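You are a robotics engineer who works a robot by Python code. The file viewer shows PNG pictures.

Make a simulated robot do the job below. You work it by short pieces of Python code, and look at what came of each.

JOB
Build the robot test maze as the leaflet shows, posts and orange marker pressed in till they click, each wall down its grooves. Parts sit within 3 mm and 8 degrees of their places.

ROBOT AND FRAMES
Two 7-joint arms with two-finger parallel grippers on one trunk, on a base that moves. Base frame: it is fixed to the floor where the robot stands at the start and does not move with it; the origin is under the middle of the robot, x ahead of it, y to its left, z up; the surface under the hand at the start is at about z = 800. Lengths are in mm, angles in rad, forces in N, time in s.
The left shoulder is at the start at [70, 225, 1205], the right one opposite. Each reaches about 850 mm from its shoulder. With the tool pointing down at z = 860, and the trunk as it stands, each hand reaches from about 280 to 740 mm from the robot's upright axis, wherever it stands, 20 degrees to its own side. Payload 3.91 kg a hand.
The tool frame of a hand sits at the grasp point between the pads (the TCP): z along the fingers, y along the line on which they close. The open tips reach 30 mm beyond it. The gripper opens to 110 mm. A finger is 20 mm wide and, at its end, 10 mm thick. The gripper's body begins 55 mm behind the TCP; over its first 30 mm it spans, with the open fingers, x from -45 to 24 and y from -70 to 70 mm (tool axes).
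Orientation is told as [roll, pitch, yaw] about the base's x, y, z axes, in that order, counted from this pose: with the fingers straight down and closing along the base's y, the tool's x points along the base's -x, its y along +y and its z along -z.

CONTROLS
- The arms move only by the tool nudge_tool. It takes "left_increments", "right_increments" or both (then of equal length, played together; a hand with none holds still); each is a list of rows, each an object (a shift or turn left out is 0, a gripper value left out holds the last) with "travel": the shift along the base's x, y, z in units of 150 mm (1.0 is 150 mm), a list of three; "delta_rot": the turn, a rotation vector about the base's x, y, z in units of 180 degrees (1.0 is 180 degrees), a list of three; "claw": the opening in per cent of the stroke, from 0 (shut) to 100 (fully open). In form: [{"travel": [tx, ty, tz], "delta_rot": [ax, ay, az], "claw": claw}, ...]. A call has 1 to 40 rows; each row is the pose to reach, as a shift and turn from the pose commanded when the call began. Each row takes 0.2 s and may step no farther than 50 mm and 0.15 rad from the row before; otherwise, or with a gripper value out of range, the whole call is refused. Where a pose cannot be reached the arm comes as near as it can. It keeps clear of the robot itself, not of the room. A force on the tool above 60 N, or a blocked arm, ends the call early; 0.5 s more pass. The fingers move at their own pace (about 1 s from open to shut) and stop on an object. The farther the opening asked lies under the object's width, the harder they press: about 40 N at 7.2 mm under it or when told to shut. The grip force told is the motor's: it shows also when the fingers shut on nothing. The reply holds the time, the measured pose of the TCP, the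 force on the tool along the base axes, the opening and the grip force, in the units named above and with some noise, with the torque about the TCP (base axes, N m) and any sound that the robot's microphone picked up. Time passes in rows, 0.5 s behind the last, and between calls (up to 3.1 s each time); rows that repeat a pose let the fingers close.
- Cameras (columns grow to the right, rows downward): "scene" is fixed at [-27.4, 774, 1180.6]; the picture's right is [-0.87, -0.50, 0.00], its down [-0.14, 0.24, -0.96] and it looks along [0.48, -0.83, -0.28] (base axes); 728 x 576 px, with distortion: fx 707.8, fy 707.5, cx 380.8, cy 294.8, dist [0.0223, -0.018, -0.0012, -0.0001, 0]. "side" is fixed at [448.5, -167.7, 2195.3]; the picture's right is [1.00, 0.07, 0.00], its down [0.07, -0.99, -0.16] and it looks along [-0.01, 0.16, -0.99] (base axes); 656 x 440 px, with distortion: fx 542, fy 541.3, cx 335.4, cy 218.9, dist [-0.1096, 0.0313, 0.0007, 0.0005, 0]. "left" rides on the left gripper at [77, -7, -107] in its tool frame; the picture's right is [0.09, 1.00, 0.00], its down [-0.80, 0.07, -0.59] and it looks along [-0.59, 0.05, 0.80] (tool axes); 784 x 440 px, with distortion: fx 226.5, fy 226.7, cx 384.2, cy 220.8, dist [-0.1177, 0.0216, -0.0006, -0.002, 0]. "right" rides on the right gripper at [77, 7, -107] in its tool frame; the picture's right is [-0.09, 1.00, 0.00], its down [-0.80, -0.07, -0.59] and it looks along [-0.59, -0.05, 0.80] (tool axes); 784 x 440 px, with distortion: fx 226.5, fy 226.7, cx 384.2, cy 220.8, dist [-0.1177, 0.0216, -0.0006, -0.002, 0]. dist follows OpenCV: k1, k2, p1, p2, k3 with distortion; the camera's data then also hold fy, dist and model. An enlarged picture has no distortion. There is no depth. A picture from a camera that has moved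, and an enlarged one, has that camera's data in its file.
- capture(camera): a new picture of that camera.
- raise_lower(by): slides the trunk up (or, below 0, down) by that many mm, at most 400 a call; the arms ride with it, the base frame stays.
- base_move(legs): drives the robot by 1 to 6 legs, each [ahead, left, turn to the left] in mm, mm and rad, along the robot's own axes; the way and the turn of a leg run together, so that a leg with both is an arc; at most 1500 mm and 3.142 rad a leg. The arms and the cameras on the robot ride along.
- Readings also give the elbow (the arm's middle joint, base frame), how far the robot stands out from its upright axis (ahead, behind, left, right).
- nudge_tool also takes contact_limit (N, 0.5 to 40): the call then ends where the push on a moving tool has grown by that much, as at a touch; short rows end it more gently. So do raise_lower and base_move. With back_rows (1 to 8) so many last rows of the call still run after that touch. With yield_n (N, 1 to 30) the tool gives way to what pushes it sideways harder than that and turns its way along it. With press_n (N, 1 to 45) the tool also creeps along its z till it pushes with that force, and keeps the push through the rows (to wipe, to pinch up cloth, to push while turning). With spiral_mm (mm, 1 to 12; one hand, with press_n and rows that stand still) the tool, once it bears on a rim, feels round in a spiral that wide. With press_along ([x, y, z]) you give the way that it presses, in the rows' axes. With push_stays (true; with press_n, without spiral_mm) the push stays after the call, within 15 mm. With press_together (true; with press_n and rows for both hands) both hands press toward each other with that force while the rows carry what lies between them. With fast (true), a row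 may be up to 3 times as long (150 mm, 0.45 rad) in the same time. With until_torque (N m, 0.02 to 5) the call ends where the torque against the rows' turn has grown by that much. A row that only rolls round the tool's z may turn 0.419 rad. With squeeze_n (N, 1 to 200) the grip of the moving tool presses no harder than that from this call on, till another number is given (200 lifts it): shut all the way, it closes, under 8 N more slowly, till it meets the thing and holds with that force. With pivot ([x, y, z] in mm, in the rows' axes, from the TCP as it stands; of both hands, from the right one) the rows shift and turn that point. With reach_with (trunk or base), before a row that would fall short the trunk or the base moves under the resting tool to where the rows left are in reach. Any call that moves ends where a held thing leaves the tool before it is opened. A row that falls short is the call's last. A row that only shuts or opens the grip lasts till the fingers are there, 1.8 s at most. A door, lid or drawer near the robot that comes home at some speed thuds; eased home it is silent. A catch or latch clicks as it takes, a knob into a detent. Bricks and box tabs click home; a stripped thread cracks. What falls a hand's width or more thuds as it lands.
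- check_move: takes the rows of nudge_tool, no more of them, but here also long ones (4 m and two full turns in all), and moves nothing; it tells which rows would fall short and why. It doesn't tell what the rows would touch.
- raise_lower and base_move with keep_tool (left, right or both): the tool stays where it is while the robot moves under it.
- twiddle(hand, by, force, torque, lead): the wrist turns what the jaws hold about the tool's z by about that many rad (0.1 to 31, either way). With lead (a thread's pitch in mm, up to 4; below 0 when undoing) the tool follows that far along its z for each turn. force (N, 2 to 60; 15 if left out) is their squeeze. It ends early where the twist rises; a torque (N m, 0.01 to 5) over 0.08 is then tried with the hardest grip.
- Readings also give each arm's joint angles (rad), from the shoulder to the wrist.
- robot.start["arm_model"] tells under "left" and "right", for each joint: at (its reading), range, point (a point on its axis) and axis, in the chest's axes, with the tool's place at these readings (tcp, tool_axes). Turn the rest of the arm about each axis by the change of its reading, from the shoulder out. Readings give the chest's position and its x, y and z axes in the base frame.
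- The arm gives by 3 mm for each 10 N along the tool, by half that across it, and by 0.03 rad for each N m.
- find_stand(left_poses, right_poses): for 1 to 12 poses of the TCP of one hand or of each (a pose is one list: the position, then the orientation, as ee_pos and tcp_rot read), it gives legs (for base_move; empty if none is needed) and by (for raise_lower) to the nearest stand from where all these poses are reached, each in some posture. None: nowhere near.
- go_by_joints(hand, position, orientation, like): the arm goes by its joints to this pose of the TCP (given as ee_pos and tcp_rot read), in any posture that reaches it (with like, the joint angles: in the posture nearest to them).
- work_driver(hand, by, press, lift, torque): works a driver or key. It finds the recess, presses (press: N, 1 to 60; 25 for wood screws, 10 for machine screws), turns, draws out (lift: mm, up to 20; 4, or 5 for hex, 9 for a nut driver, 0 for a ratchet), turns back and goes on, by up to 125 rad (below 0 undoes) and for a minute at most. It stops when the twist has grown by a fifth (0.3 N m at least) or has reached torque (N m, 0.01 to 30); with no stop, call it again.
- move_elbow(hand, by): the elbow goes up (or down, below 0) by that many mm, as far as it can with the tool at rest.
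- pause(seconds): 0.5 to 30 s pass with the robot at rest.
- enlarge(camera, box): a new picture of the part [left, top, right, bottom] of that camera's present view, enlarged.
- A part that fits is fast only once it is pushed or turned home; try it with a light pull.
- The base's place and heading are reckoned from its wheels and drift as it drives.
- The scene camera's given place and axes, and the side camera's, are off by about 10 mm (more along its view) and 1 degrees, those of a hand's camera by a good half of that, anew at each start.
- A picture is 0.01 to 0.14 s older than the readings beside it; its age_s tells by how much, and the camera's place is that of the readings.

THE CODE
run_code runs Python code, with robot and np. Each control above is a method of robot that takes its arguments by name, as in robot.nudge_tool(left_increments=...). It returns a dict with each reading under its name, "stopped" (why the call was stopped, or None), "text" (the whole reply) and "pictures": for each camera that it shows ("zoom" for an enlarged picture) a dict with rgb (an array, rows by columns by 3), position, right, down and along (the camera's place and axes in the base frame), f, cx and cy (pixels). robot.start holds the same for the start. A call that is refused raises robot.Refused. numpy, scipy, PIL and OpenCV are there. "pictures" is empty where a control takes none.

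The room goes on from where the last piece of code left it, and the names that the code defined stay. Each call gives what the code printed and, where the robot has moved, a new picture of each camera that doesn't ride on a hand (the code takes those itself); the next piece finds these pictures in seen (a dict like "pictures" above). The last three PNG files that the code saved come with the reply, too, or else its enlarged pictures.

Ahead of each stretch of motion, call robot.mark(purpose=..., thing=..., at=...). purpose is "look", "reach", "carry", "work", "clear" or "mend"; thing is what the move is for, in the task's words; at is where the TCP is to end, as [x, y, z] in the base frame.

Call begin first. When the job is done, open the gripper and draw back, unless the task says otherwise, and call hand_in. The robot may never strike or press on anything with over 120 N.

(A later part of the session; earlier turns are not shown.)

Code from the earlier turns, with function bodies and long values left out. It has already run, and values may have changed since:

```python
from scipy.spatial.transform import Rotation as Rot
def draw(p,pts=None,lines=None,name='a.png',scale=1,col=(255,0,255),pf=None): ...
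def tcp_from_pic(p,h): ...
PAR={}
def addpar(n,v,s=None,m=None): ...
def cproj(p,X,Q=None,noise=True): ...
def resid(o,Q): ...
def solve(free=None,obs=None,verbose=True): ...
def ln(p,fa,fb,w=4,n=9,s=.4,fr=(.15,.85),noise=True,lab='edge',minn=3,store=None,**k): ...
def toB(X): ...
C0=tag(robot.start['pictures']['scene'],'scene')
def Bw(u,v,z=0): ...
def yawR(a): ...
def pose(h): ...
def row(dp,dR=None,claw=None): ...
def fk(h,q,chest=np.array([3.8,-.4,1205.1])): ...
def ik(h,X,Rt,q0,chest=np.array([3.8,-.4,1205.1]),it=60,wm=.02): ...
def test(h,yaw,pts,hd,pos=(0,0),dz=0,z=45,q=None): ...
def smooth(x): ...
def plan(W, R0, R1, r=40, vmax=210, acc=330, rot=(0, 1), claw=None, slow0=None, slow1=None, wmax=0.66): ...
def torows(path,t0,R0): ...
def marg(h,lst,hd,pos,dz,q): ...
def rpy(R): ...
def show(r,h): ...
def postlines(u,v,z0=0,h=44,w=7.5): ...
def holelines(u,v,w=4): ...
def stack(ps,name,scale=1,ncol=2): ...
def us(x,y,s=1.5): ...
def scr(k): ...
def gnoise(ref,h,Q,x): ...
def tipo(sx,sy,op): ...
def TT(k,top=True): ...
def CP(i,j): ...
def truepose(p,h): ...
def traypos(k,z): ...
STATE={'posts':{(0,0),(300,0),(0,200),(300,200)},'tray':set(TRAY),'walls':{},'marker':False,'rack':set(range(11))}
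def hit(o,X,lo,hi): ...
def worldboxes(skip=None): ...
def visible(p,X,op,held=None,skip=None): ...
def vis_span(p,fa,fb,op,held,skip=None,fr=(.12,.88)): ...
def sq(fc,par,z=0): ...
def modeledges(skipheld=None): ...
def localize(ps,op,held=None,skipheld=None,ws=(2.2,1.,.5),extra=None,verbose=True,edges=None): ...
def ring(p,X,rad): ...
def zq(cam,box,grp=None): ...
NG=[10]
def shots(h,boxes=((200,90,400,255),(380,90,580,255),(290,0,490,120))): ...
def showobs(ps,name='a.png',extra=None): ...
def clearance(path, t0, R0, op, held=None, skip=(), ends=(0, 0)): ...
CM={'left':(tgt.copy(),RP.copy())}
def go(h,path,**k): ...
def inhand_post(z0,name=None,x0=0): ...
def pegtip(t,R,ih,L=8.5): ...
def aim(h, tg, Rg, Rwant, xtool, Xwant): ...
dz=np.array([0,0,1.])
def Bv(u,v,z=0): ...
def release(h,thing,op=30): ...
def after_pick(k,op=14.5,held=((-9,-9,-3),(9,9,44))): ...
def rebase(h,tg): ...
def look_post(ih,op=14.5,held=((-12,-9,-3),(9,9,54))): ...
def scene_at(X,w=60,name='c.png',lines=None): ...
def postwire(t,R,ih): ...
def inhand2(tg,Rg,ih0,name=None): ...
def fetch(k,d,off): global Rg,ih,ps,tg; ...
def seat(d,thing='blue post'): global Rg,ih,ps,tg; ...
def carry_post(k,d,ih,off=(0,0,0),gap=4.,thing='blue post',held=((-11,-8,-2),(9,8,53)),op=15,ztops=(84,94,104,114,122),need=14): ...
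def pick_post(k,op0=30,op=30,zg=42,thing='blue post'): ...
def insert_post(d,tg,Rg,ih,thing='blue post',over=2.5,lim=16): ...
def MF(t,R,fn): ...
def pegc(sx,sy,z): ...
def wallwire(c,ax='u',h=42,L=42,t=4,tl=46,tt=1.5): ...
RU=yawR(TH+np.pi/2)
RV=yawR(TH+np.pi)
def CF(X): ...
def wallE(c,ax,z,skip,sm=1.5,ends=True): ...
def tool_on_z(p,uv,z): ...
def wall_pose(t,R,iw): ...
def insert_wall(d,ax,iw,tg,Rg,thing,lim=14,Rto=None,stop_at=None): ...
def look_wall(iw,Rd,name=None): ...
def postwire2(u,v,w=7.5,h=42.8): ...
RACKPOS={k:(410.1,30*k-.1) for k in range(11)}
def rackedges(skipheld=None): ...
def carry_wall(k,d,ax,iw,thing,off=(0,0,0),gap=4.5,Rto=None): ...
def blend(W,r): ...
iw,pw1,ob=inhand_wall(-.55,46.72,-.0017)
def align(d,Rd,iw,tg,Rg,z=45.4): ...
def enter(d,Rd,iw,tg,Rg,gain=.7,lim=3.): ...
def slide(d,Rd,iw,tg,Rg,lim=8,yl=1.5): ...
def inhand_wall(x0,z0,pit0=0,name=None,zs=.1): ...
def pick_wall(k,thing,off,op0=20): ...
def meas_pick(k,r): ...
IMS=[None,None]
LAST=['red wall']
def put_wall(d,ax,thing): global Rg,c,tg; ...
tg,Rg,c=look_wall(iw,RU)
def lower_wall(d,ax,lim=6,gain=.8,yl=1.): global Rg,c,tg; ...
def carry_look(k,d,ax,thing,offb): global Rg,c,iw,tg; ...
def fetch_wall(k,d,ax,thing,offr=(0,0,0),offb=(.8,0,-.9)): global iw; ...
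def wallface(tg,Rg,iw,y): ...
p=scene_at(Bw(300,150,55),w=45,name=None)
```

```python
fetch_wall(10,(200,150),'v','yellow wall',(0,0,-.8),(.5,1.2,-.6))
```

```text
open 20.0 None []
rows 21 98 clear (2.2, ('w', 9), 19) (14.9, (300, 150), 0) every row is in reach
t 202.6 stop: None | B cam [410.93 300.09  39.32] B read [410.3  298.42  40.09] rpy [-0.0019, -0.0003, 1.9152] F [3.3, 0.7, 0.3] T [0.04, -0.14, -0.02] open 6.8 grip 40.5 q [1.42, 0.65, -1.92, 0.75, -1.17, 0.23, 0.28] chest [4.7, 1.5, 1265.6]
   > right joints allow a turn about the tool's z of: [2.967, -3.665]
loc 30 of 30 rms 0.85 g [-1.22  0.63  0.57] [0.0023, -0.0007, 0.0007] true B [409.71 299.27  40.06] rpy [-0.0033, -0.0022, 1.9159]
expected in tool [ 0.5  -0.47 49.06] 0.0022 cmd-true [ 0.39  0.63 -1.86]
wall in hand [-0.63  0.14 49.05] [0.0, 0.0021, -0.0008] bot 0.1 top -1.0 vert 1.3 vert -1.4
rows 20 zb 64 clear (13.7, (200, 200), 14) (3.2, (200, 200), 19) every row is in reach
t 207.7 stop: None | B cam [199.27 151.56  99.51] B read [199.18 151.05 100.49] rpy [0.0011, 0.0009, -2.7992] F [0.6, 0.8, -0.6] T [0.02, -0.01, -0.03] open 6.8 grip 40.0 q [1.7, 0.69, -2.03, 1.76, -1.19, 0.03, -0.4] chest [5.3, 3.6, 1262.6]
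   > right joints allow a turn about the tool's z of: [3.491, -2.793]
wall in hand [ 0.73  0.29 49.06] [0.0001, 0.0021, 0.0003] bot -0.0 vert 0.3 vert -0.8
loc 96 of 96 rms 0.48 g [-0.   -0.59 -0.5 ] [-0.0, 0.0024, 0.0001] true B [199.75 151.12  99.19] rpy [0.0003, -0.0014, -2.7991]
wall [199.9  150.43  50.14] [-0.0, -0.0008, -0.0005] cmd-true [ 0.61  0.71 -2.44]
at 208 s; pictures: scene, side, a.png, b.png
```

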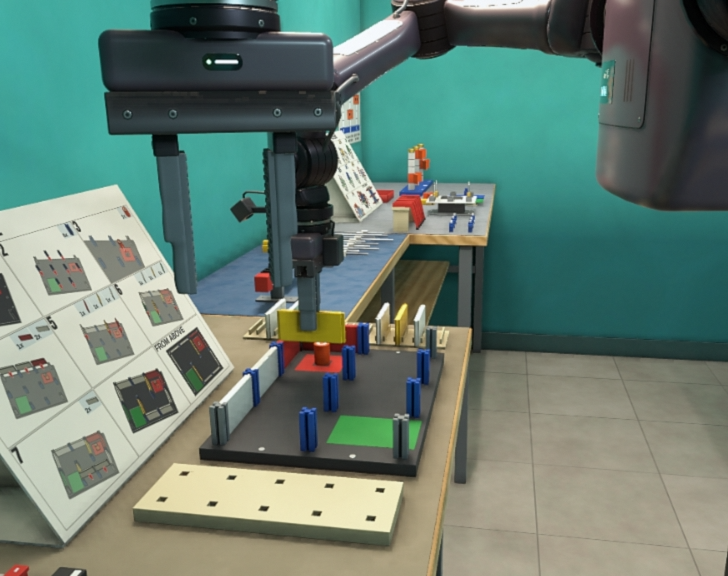

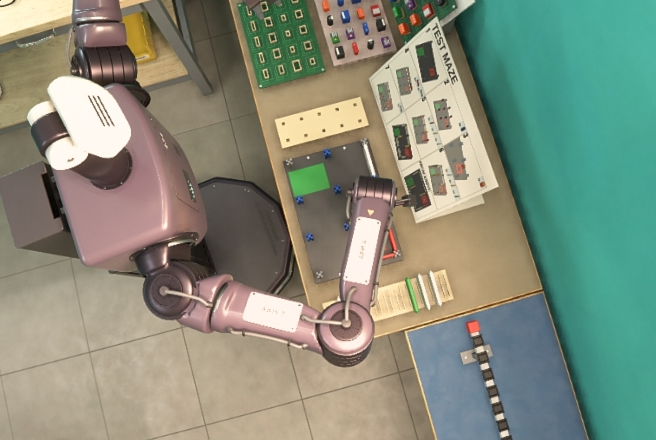

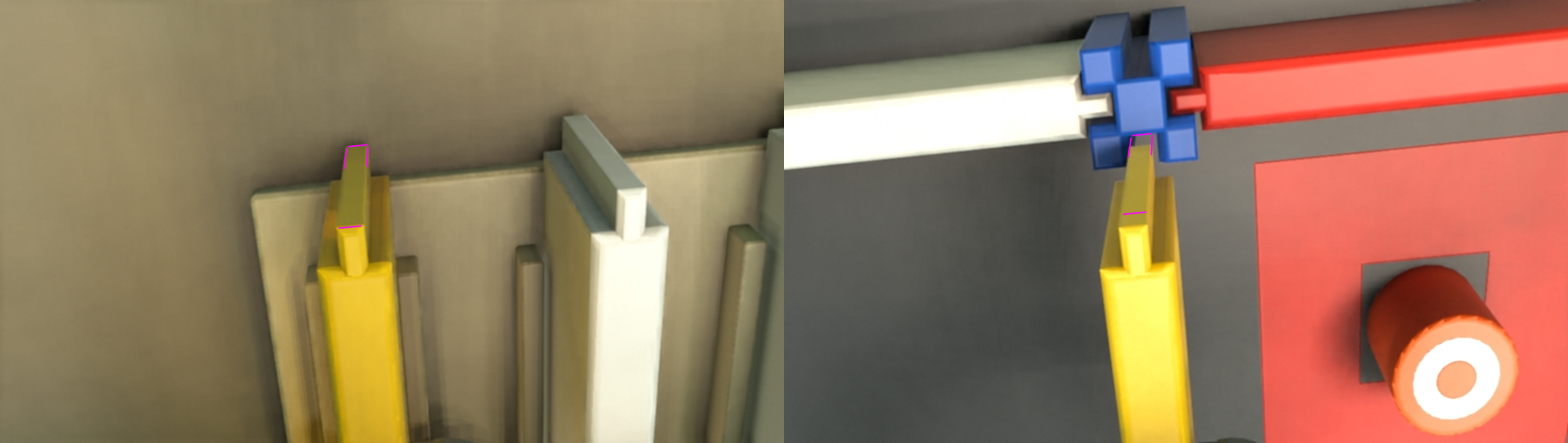

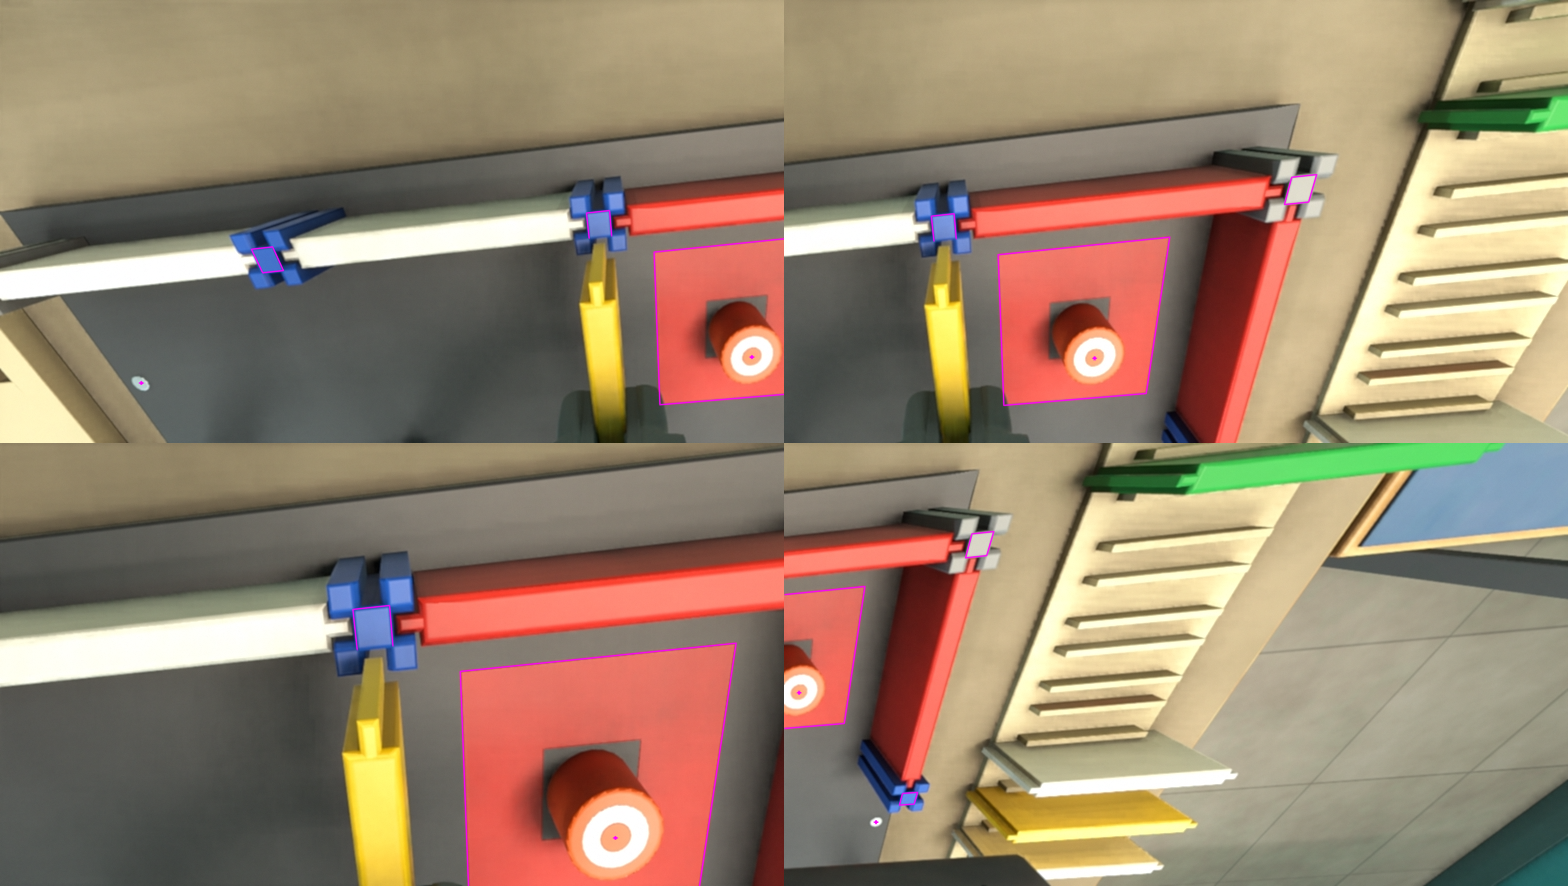

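```python
r=lower_wall((200,150),'v',gain=.6)
import shutil;shutil.copy('c.png','d.png')
fetch_wall(9,(0,150),'v','white wall',(.1,.3,-1.2),(1.2,1.,-1.5))
```

```text
t 211.6 stop: None | B cam [199.96 151.3   49.21] B read [199.83 150.5   49.79] rpy [0.0019, 0.0022, -2.7979] F [-0.5, 0.2, 5.4] T [0.02, 0.07, 0.0] open 6.8 grip 39.9 q [1.6, 0.65, -2.06, 1.68, -1.1, -0.04, -0.44] chest [5.0, 3.5, 1262.7]
   > right joints allow a turn about the tool's z of: [3.491, -2.793]
loc 64 of 64 rms 0.76 g [-0.36  0.09 -0.67] [0.0002, 0.0042, -0.0003] true B [199.56 150.58  48.85] rpy [0.0003, -0.0017, -2.7982]
wall [199.72 149.87  -0.2 ] [-0.0001, -0.0005, 0.0004] cmd-true [ 0.86  0.99 -3.44]
open 19.7 None []
rows 21 98 clear (1.8, ('w', 8), 19) (15.6, (200, 150), 0) every row is in reach
t 218.7 stop: None | B cam [409.13 269.62  40.99] B read [407.86 269.66  40.29] rpy [0.004, -0.0004, 1.9193] F [0.1, 0.4, -0.2] T [-0.01, 0.0, -0.01] open 6.7 grip 40.3 q [1.47, 0.78, -1.95, 1.0, -1.14, 0.18, 0.38] chest [4.3, 2.8, 1262.4]
   > right joints allow a turn about the tool's z of: [2.793, -3.665]
loc 25 of 25 rms 1.11 g [ 0.55  0.94 -2.95] [0.0003, 0.0056, 0.0009] true B [408.2  269.83  38.18] rpy [0.0091, -0.0025, 1.9202]
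expected in tool [ 2.02 -0.49 47.17] 0.0025 cmd-true [ 2.    0.37 -0.38]
wall in hand [ 0.56  0.24 47.17] [0.0, 0.0025, -0.0] bot 0.0 top 0.0 vert 1.0 vert -1.5
rows 22 zb 64 clear (13.1, (0, 200), 16) (2.3, (0, 200), 21) every row is in reach
t 223.9 stop: None | B cam [  0.52 150.57  97.39] B read [ -0.97 148.57  95.49] rpy [-0.0028, 0.0029, -2.7982] F [0.0, 0.3, -0.6] T [0.02, -0.01, 0.0] open 6.7 grip 39.9 q [1.65, 0.08, -1.98, 1.38, -1.18, 0.14, -0.15] chest [3.6, 4.1, 1262.3]
   > right joints allow a turn about the tool's z of: [3.316, -3.316]
wall in hand [ 0.56  0.19 47.17] [0.0, 0.0026, -0.0004] bot -0.0 top 0.7 vert 1.4 vert -1.8
loc 106 of 106 rms 0.43 g [-1.96 -0.1  -0.79] [0.0009, 0.0037, 0.0014] true B [ -0.16 148.34  96.85] rpy [-0.0048, -0.0003, -2.7968]
wall [ -0.14 148.88  49.68] [0.0053, -0.0004, 0.001] cmd-true [ 1.11  2.1  -2.88]
at 224 s; pictures: scene, side, d.png, a.png, b.png
```

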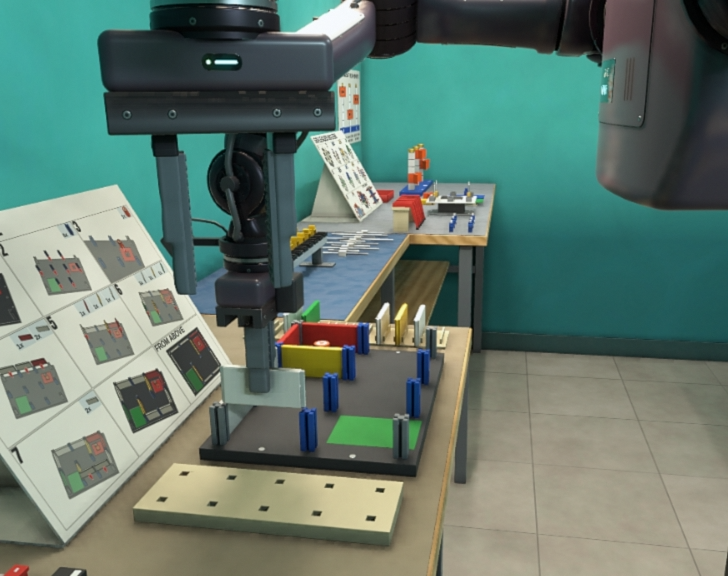

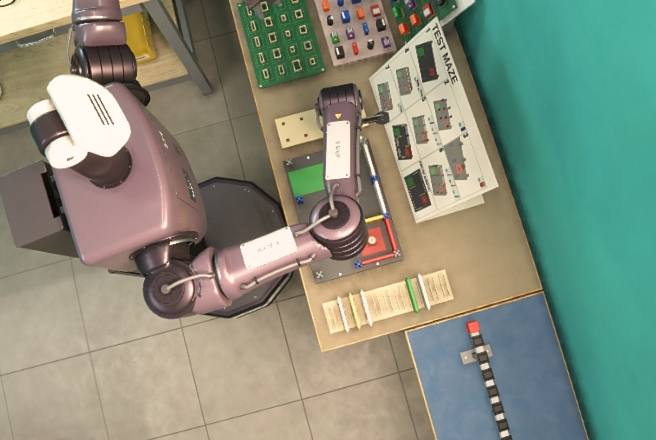

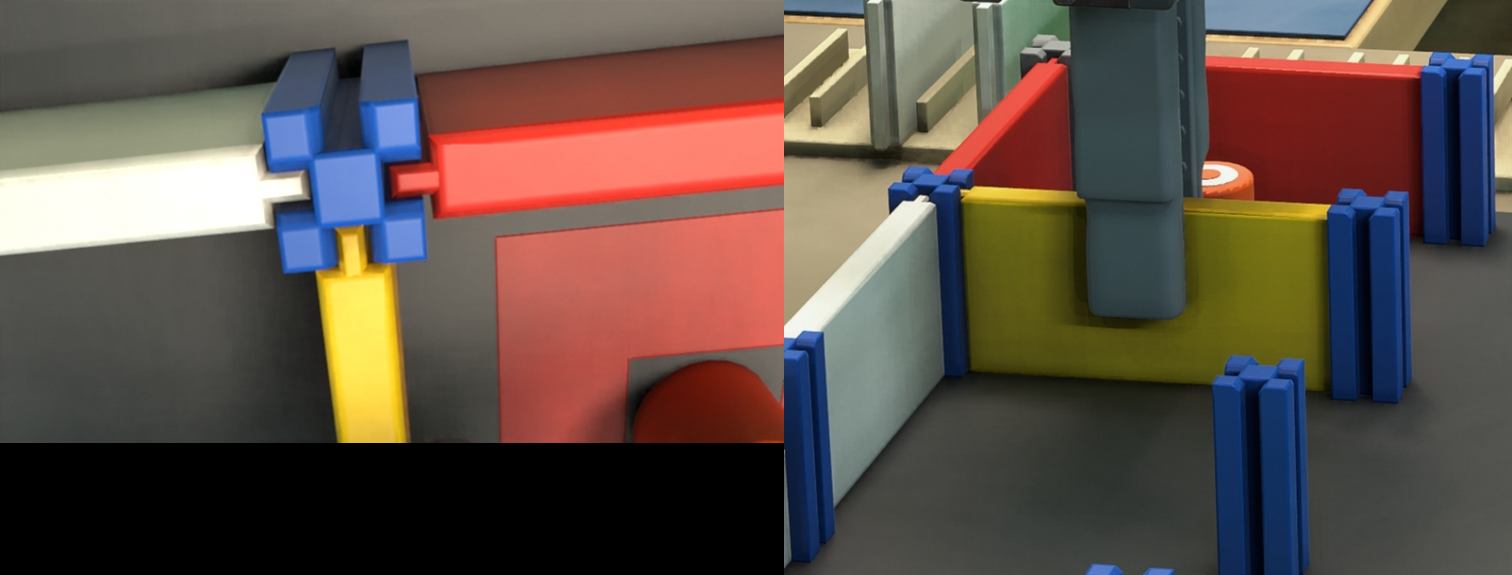

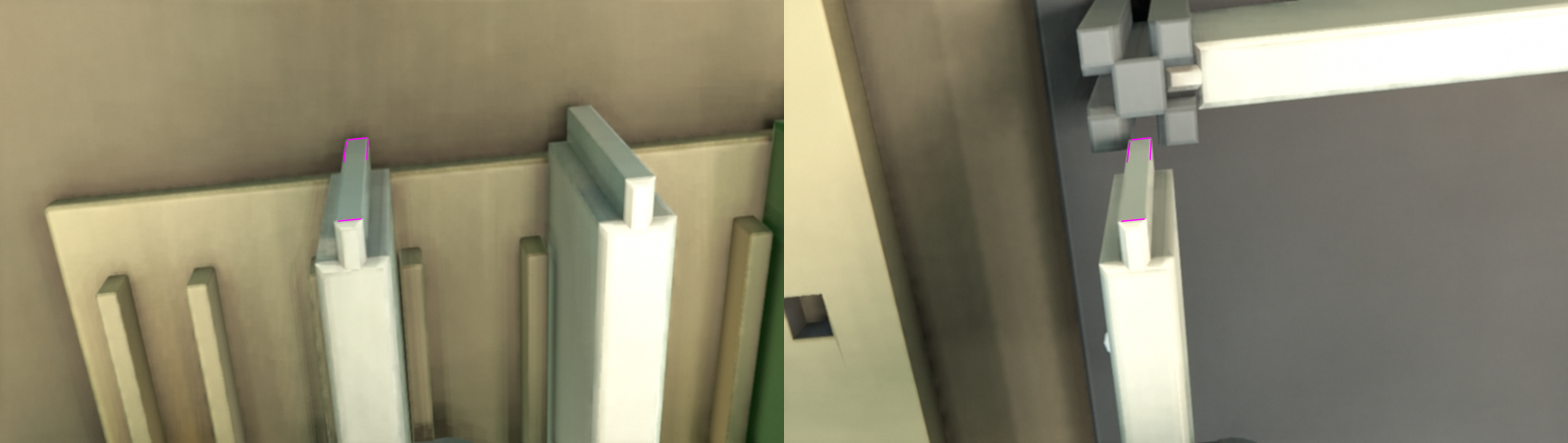

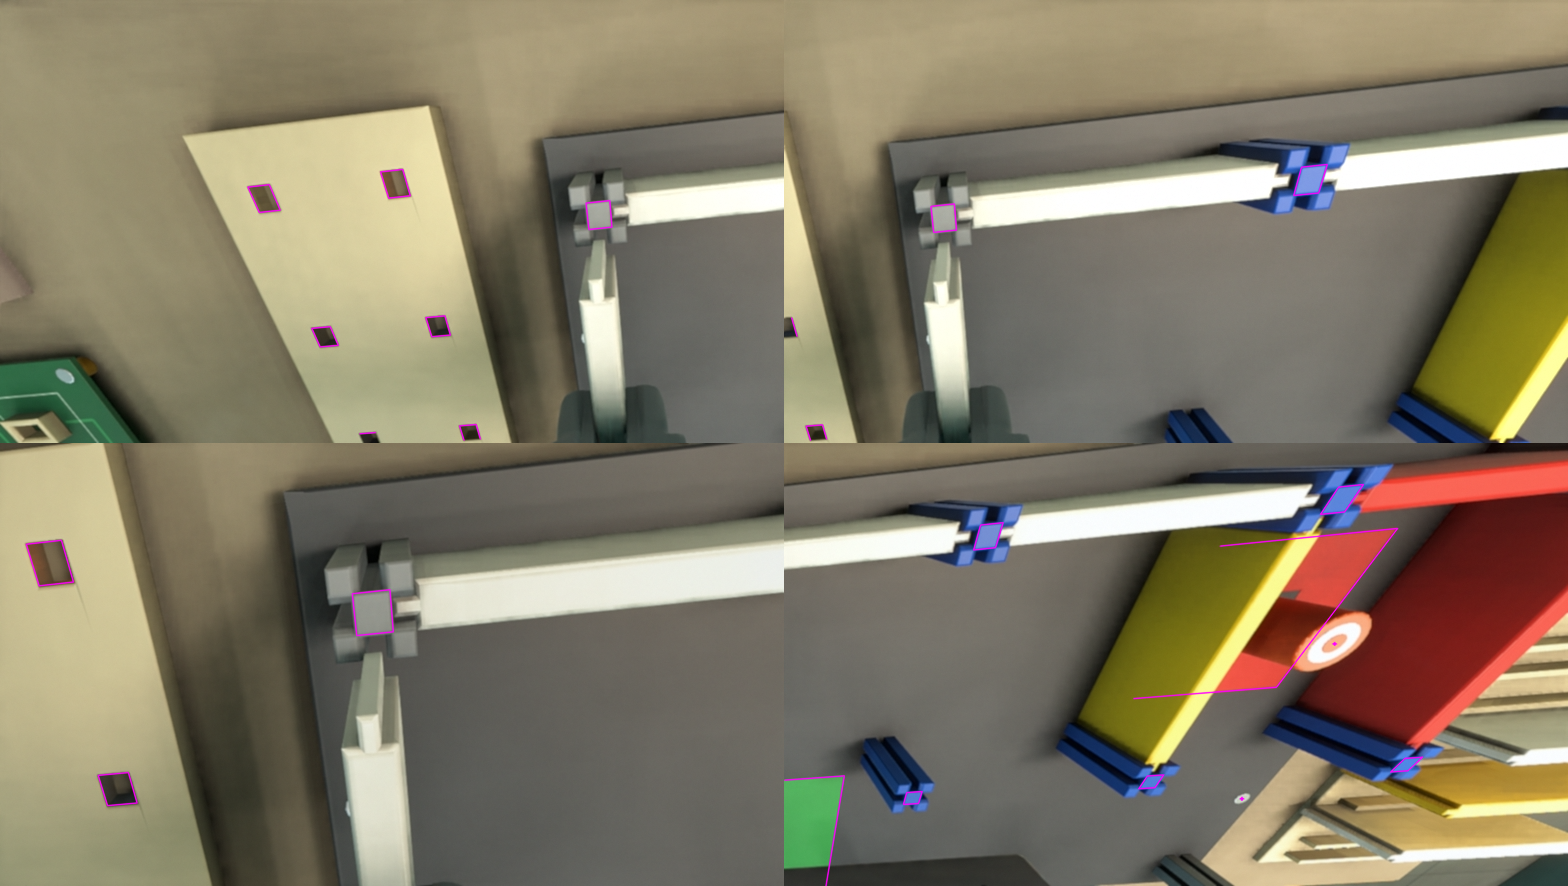

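```python
def scene_fit(iw,tg,Rg,name='a.png'):
    cc=toB(wall_pose(tg,Rg,iw)[0]);p=scene_at(Bw(cc[0],cc[1],cc[2]+10),w=62*700/np.linalg.norm(tg-C0['position'])*.95,name=None)
    NG[0]+=1;hp=zq('right',[335,85,440,175],'R%d'%NG[0]);th,Rh=tcp_from_pic(hp,'right')
    def mk(t,R):
        def F(x,y,z):
            def f(Q):
                a=Q['iw'];return t+R@(a[:3]+Rot.from_rotvec(a[3:]).as_matrix()@np.array([x,y,-z]))
            return f
        return F
    G=mk(tg,Rg);F=mk(th,Rh);addpar('iw',iw,[1,.1,2,.001,.003,.001])
    E=[(p,G(-38,-3.6,.3),G(-14,-3.6,.3),1,'b1'),(p,G(14,-3.6,.3),G(38,-3.6,.3),1,'b2'),(p,G(-38,3.4,41.8),G(-16,3.4,41.8),1,'t1'),(p,G(16,3.4,41.8),G(38,3.4,41.8),1,'t2')]
    E2=[(hp,F(45.9,-1.3,.7),F(45.9,1.3,.7),.5,'bot'),(p,G(45.9,-1.4,4),G(45.9,-1.4,38),1.5,'e1'),(p,G(-45.9,1.4,4),G(-45.9,1.4,38),1.5,'e2')]
    for w,EE in((13,E),(4,E+E2),(3,E+E2)):
        ob=[]
        for pp,a,b,s,lab in EE: ln(pp,a,b,w,7,s,(.1,.9),False,lab=lab,store=ob,mins=2)
        if w==13:
            x=(hp,F(45.9,-1.3,.7),F(45.9,1.3,.7),.5,'bot');ln(hp,x[1],x[2],3,5,.5,(.1,.9),False,lab='bot',store=ob,mins=2)
        solve(['iw'],ob,False)
    a=PAR['iw'].copy();print('scene fit',a[:3],np.round(a[3:],4).tolist(),' '.join('%s %.1f'%(o['lab'],(resid(o,PAR)*o['s']).mean()) for o in ob))
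    draw(p,lines=wallface(tg,Rg,a,-1),name=name,scale=1.3,pf=cproj);return a
iw3=scene_fit(iw,tg,Rg);print(toB(wall_pose(tg,Rg,iw3)[0]))
```

```text
scene fit [ 0.21  0.22 49.15] [0.0001, 0.0029, -0.0002] b1 -0.0 b2 -0.7 t1 -0.1 t2 0.7 bot 0.0 e1 -1.7 e2 1.5
[ -0.17 148.53  47.71]
at 224 s; pictures: a.png
```

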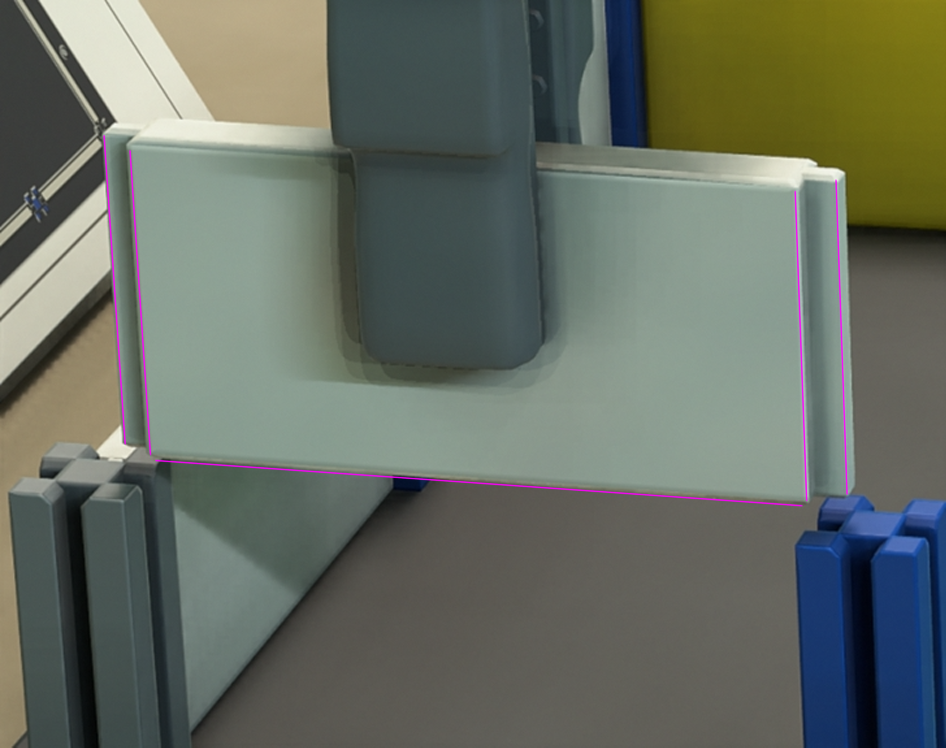

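```python
iw=iw3;c=toB(wall_pose(tg,Rg,iw)[0])
r=lower_wall((0,150),'v',gain=.8)
shutil.copy('c.png','d.png')
def meas_pick(k,r):
    u,v=RACKPOS[k];t,R=pose('right');tm=(t+np.array(r['right_ee_pos']))/2+[0,0,-.6]
    x=R.T@(Bw(u,v,-9)-tm);pit=(R.T@np.array([0,0,-1.]))[0]+.002;print('expected in tool',x,round(pit,4),'cmd-meas',toB(CM['right'][0])-toB(tm))
    iw,im,ob=inhand_wall(x[0]-.4,x[2],pit);IMS[0]=im;return iw
def carry_look(k,d,ax,thing,offb):
    global iw,tg,Rg,c
    carry_wall(k,d,ax,iw,thing,off=offb,gap=4.8)
    tg,Rg,c=look_wall(iw,RU if ax=='u' else RV,'b.png')
    if ax=='v':
        iw=scene_fit(iw,tg,Rg,'a.png');c=toB(wall_pose(tg,Rg,iw)[0]);print('wall',c)
    else:
        iw2,IMS[1],ob=inhand_wall(iw[0],iw[2],iw[4]);stack(IMS,'a.png')
fetch_wall(7,(0,50),'v','green wall',(.6,.3,-1.4),(1.1,1.4,-2.))
```

```text
t 227.6 stop: None | B cam [  0.24 151.77  49.12] B read [  0.74 150.08  49.59] rpy [-0.0019, -0.0002, -2.7978] F [0.4, 0.7, 1.2] T [-0.02, 0.04, 0.04] open 6.7 grip 40.7 q [1.56, 0.05, -2.03, 1.29, -1.12, 0.1, -0.19] chest [3.5, 4.0, 1262.4]
   > right joints allow a turn about the tool's z of: [3.316, -3.142]
   > heard: pop
loc 70 of 70 rms 0.5 g [-1.33 -0.97 -0.31] [0.0022, 0.0039, 0.0013] true B [  0.45 149.87  49.05] rpy [-0.0053, -0.0031, -2.7965]
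wall [  0.42 149.93  -0.1 ] [0.0049, 0.002, 0.0015] cmd-true [ 0.64  1.74 -3.99]
Traceback (most recent call last):
  File "code88", line 3, in <module>
    r=lower_wall((0,150),'v',gain=.8)
  File "code78", line 12, in lower_wall
    assert c[2]<.7 and 'heard' not in r['text'],'not down'
           ^^^^^^^^^^^^^^^^^^^^^^^^^^^^^^^^^^^^
AssertionError: not down
at 228 s; pictures: scene, side, c.png
```

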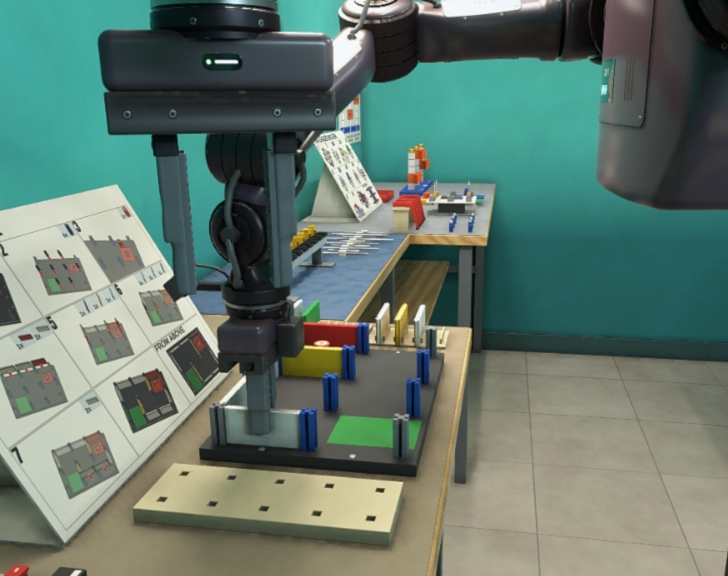

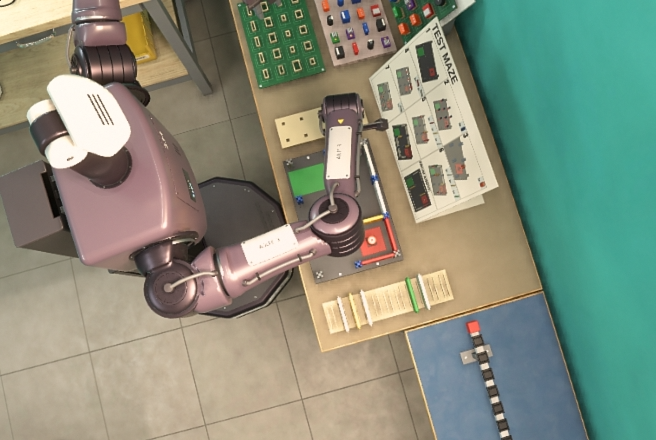

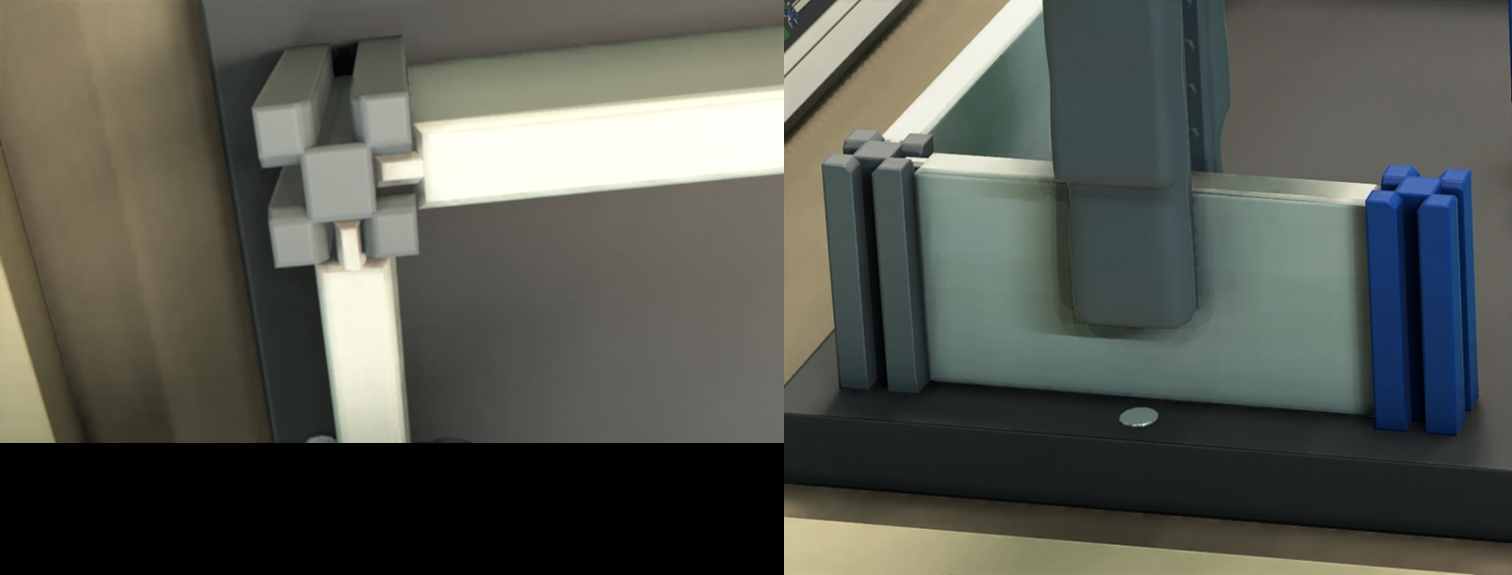

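```python
STATE['walls'][(0,150)]='v'
t0,R0=CM['right'];off=Bv(.7,1.7,-3.)
tgt=Bw(0,100,43)+off
path=plan([t0,(t0+tgt)/2+[0,0,1],tgt],R0,R0,r=10,vmax=100,acc=250)
print(clearance(path,t0,R0,30),robot.check_move(right_increments=torows(path,t0,R0))['text'])
robot.mark(purpose='mend',thing='blue post',at=[float(x) for x in Bw(0,100,43)])
r=go('right',[(t0,R0,30)]+path);show(r,'right')
BXP=((200,30,400,200),(370,30,570,200),(300,60,470,255),(500,60,720,255),(60,60,280,260))
ps=shots('right',BXP);tg,Rg=localize(ps,30,None);showobs(ps[:4]);print('cmd-true',toB(CM['right'][0])-toB(tg))
```

```text
(5.9, (0, 100), 3) every row is in reach
t 229.8 stop: None | B cam [ -0.08 100.49  45.19] B read [-0.25 99.56 43.39] rpy [-0.0003, -0.0, -2.7962] F [-0.7, -0.5, -0.5] T [-0.02, 0.0, 0.01] open 29.8 grip 0.1 q [1.53, 0.08, -2.0, 1.47, -1.13, 0.0, -0.06] chest [3.4, 4.0, 1262.3]
   > right joints allow a turn about the tool's z of: [3.142, -3.316]
loc 81 of 81 rms 0.4 g [-1.06  0.04 -2.34] [0.0018, 0.003, -0.0001] true B [-0.78 99.27 43.03] rpy [-0.0029, -0.0022, -2.7963]
cmd-true [ 1.48  2.43 -3.03]
at 230 s; pictures: scene, side, a.png
```

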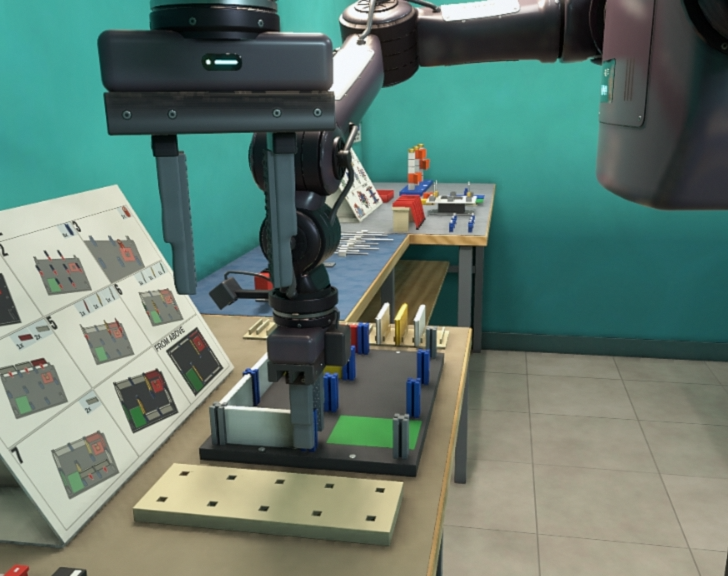

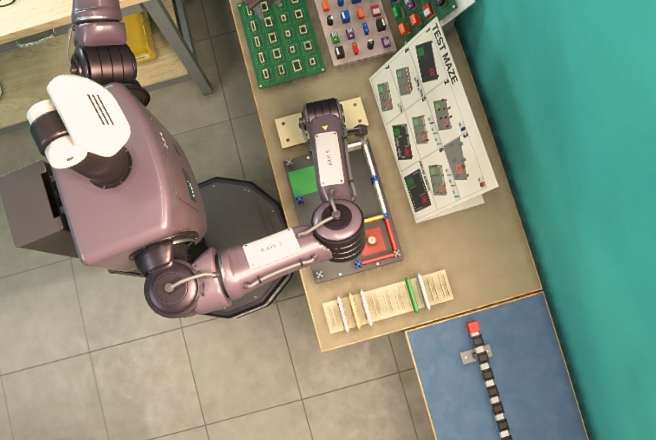

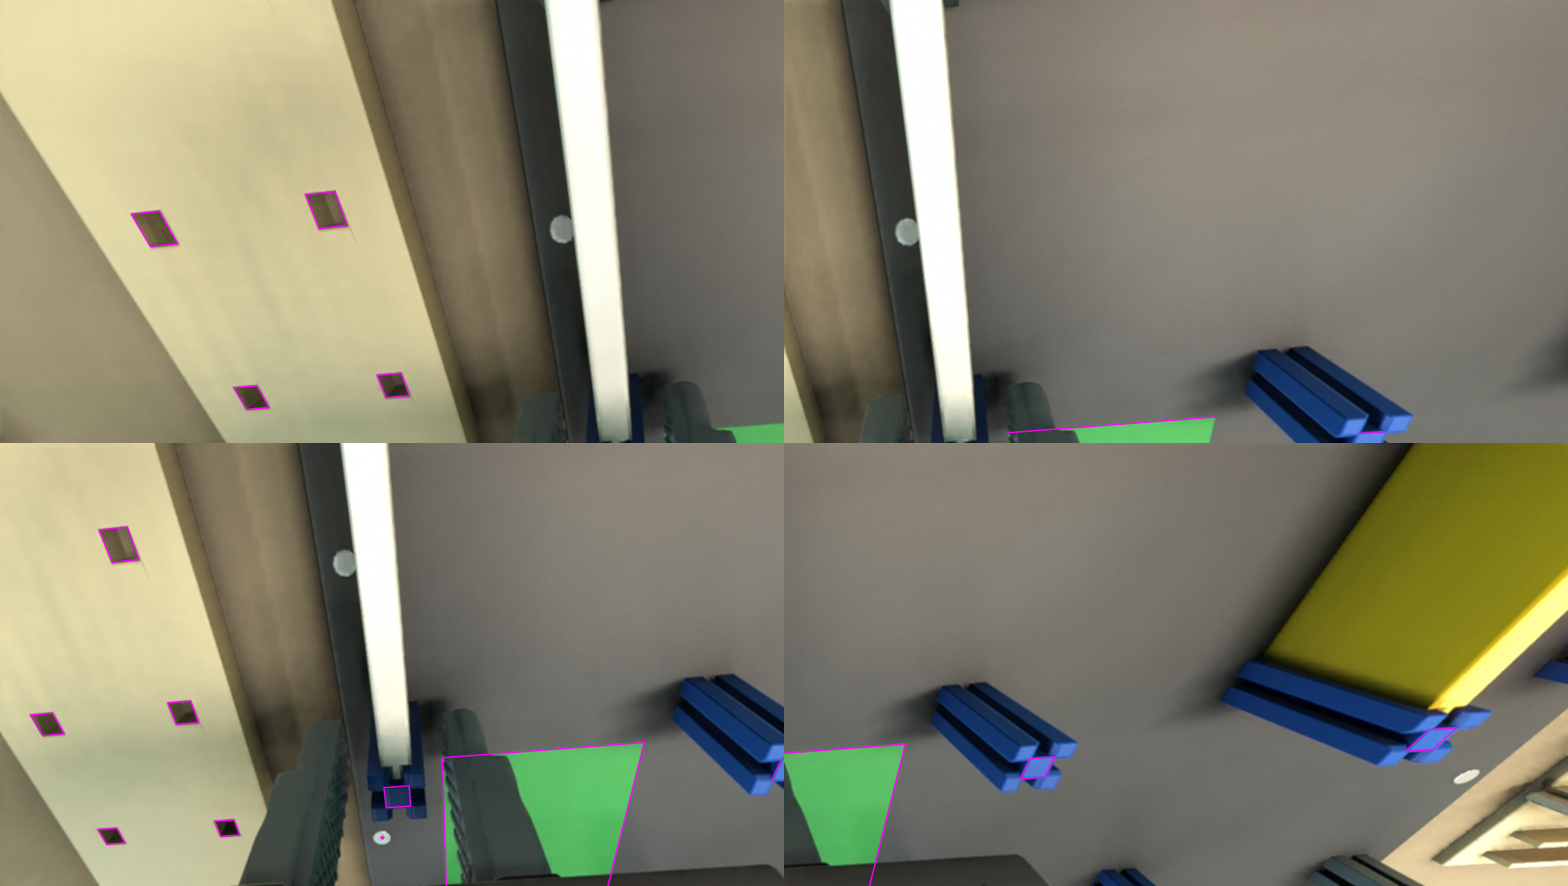

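```python
t0,R0=CM['right'];t1=t0+Bv(.55,0,0)
r=go('right',[(t1,R0,30),(t1,R0,0)]+[(t1+dz*z,R0,0) for z in(-1.7,-3.2,-3.2)]);show(r,'right')
if 'snap' in r['text']:
    r=go('right',[(t1+dz*z,R0,0) for z in(-.5,1.6,1.6,1.6)]);show(r,'right')
```

```text
t 231.3 stop: None | B cam [  0.08 100.95  43.25] B read [ 0.39 99.86 43.59] rpy [-0.0014, -0.0007, -2.7964] F [0.9, -1.2, 9.1] T [-0.04, 0.02, 0.01] open 14.4 grip 40.6 q [1.53, 0.08, -2.0, 1.47, -1.13, 0.01, -0.07] chest [2.7, 3.4, 1263.4]
   > right joints allow a turn about the tool's z of: [3.142, -3.316]
   > heard: snap
t 232.2 stop: None | B cam [  0.12 100.95  43.23] B read [ 0.3  99.89 45.49] rpy [-0.0017, -0.0004, -2.7966] F [2.3, 0.8, -4.6] T [0.03, 0.0, 0.02] open 14.4 grip 39.8 q [1.54, 0.09, -2.0, 1.48, -1.13, 0.0, -0.06] chest [4.3, 6.0, 1263.4]
   > right joints allow a turn about the tool's z of: [3.142, -3.316]
at 232 s; pictures: scene, side
```

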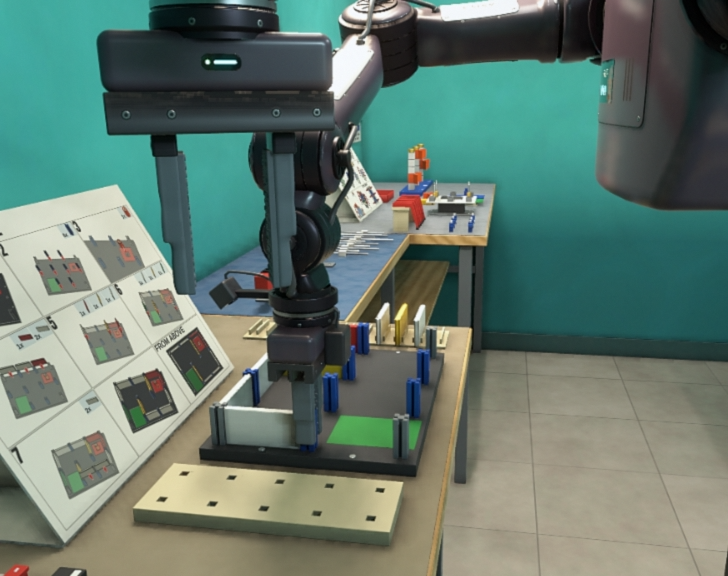

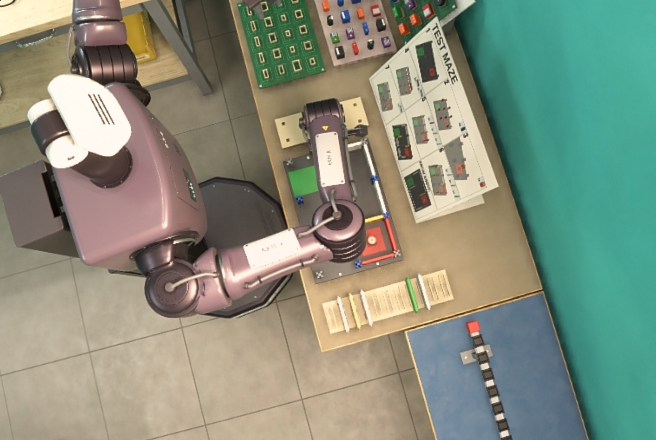

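```python
def meas_pick(k,r):
    u,v=RACKPOS[k];t,R=pose('right');tm=(t+np.array(r['right_ee_pos']))/2+[0,0,-.6]
    x=R.T@(Bw(u,v,-9)-tm);pit=(R.T@np.array([0,0,-1.]))[0]+.002;print('expected in tool',x,round(pit,4),'cmd-meas',toB(CM['right'][0])-toB(tm))
    iw,im,ob=inhand_wall(x[0]-.4,x[2],pit);IMS[0]=im;return iw
def carry_look(k,d,ax,thing,offb):
    global iw,tg,Rg,c
    carry_wall(k,d,ax,iw,thing,off=offb,gap=4.8)
    tg,Rg,c=look_wall(iw,RU if ax=='u' else RV,'b.png')
    if ax=='v':
        iw=scene_fit(iw,tg,Rg,'a.png');c=toB(wall_pose(tg,Rg,iw)[0]);print('wall',c)
    else:
        iw2,IMS[1],ob=inhand_wall(iw[0],iw[2],iw[4]);stack(IMS,'a.png')
CM['right']=(CM['right'][0]-Bv(.6,.6,-1.6),CM['right'][1])
release('right','blue post',30);LAST[0]='green wall'
iw=pick_wall(7,'green wall',(0,0,0),op0=30)
carry_look(7,(0,50),'v','green wall',(.6,1.3,-1.2))
```

```text
open 30.2 None []
rows 24 98 clear (3.0, ('w', 8), 22) (11.5, (0, 100), 0) every row is in reach
t 239.6 stop: None | B cam [411.46 209.4   40.31] B read [410.82 209.97  40.09] rpy [0.0029, 0.0008, 1.9094] F [0.2, 0.0, -0.5] T [0.03, 0.0, -0.02] open 6.7 grip 39.7 q [1.51, 0.99, -1.97, 1.35, -1.12, 0.06, 0.5] chest [4.7, 1.6, 1263.8]
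   > right joints allow a turn about the tool's z of: [2.618, -3.665]
expected in tool [-1.08 -0.35 48.6 ] 0.0012 cmd-meas [-1.04  0.21 -0.6 ]
wall in hand [-1.8   0.14 48.59] [0.0, 0.0012, -0.0008] bot 0.0 top -0.0 vert 1.0 vert -1.3
rows 22 zb 64 clear (13.3, (0, 100), 16) (2.9, (0, 100), 21) every row is in reach
t 244.4 stop: None | B cam [-1.14 52.2  98.5 ] B read [-0.84 51.33 99.39] rpy [0.0019, -0.0042, -2.8] F [0.4, -0.8, 1.6] T [-0.06, 0.02, 0.03] open 6.7 grip 39.9 q [1.65, 0.11, -1.94, 1.72, -1.2, 0.03, 0.14] chest [3.0, 3.6, 1263.8]
   > right joints allow a turn about the tool's z of: [2.967, -3.491]
loc 105 of 105 rms 0.44 g [-0.37 -0.46  0.17] [0.0022, 0.0009, -0.0008] true B [-1.15 51.7  98.69] rpy [-0.0005, -0.0043, -2.8008]
wall [-1.04 49.69 50.11] [-0.0005, 0.0031, -0.0021] cmd-true [ 1.61  1.4  -2.7 ]
scene fit [-2.04  0.14 49.99] [0.0, 0.0019, -0.0009] bot -0.0 e1 -0.8 e2 1.2
wall [-1.04 49.44 48.71]
at 244 s; pictures: scene, side, b.png, a.png
```

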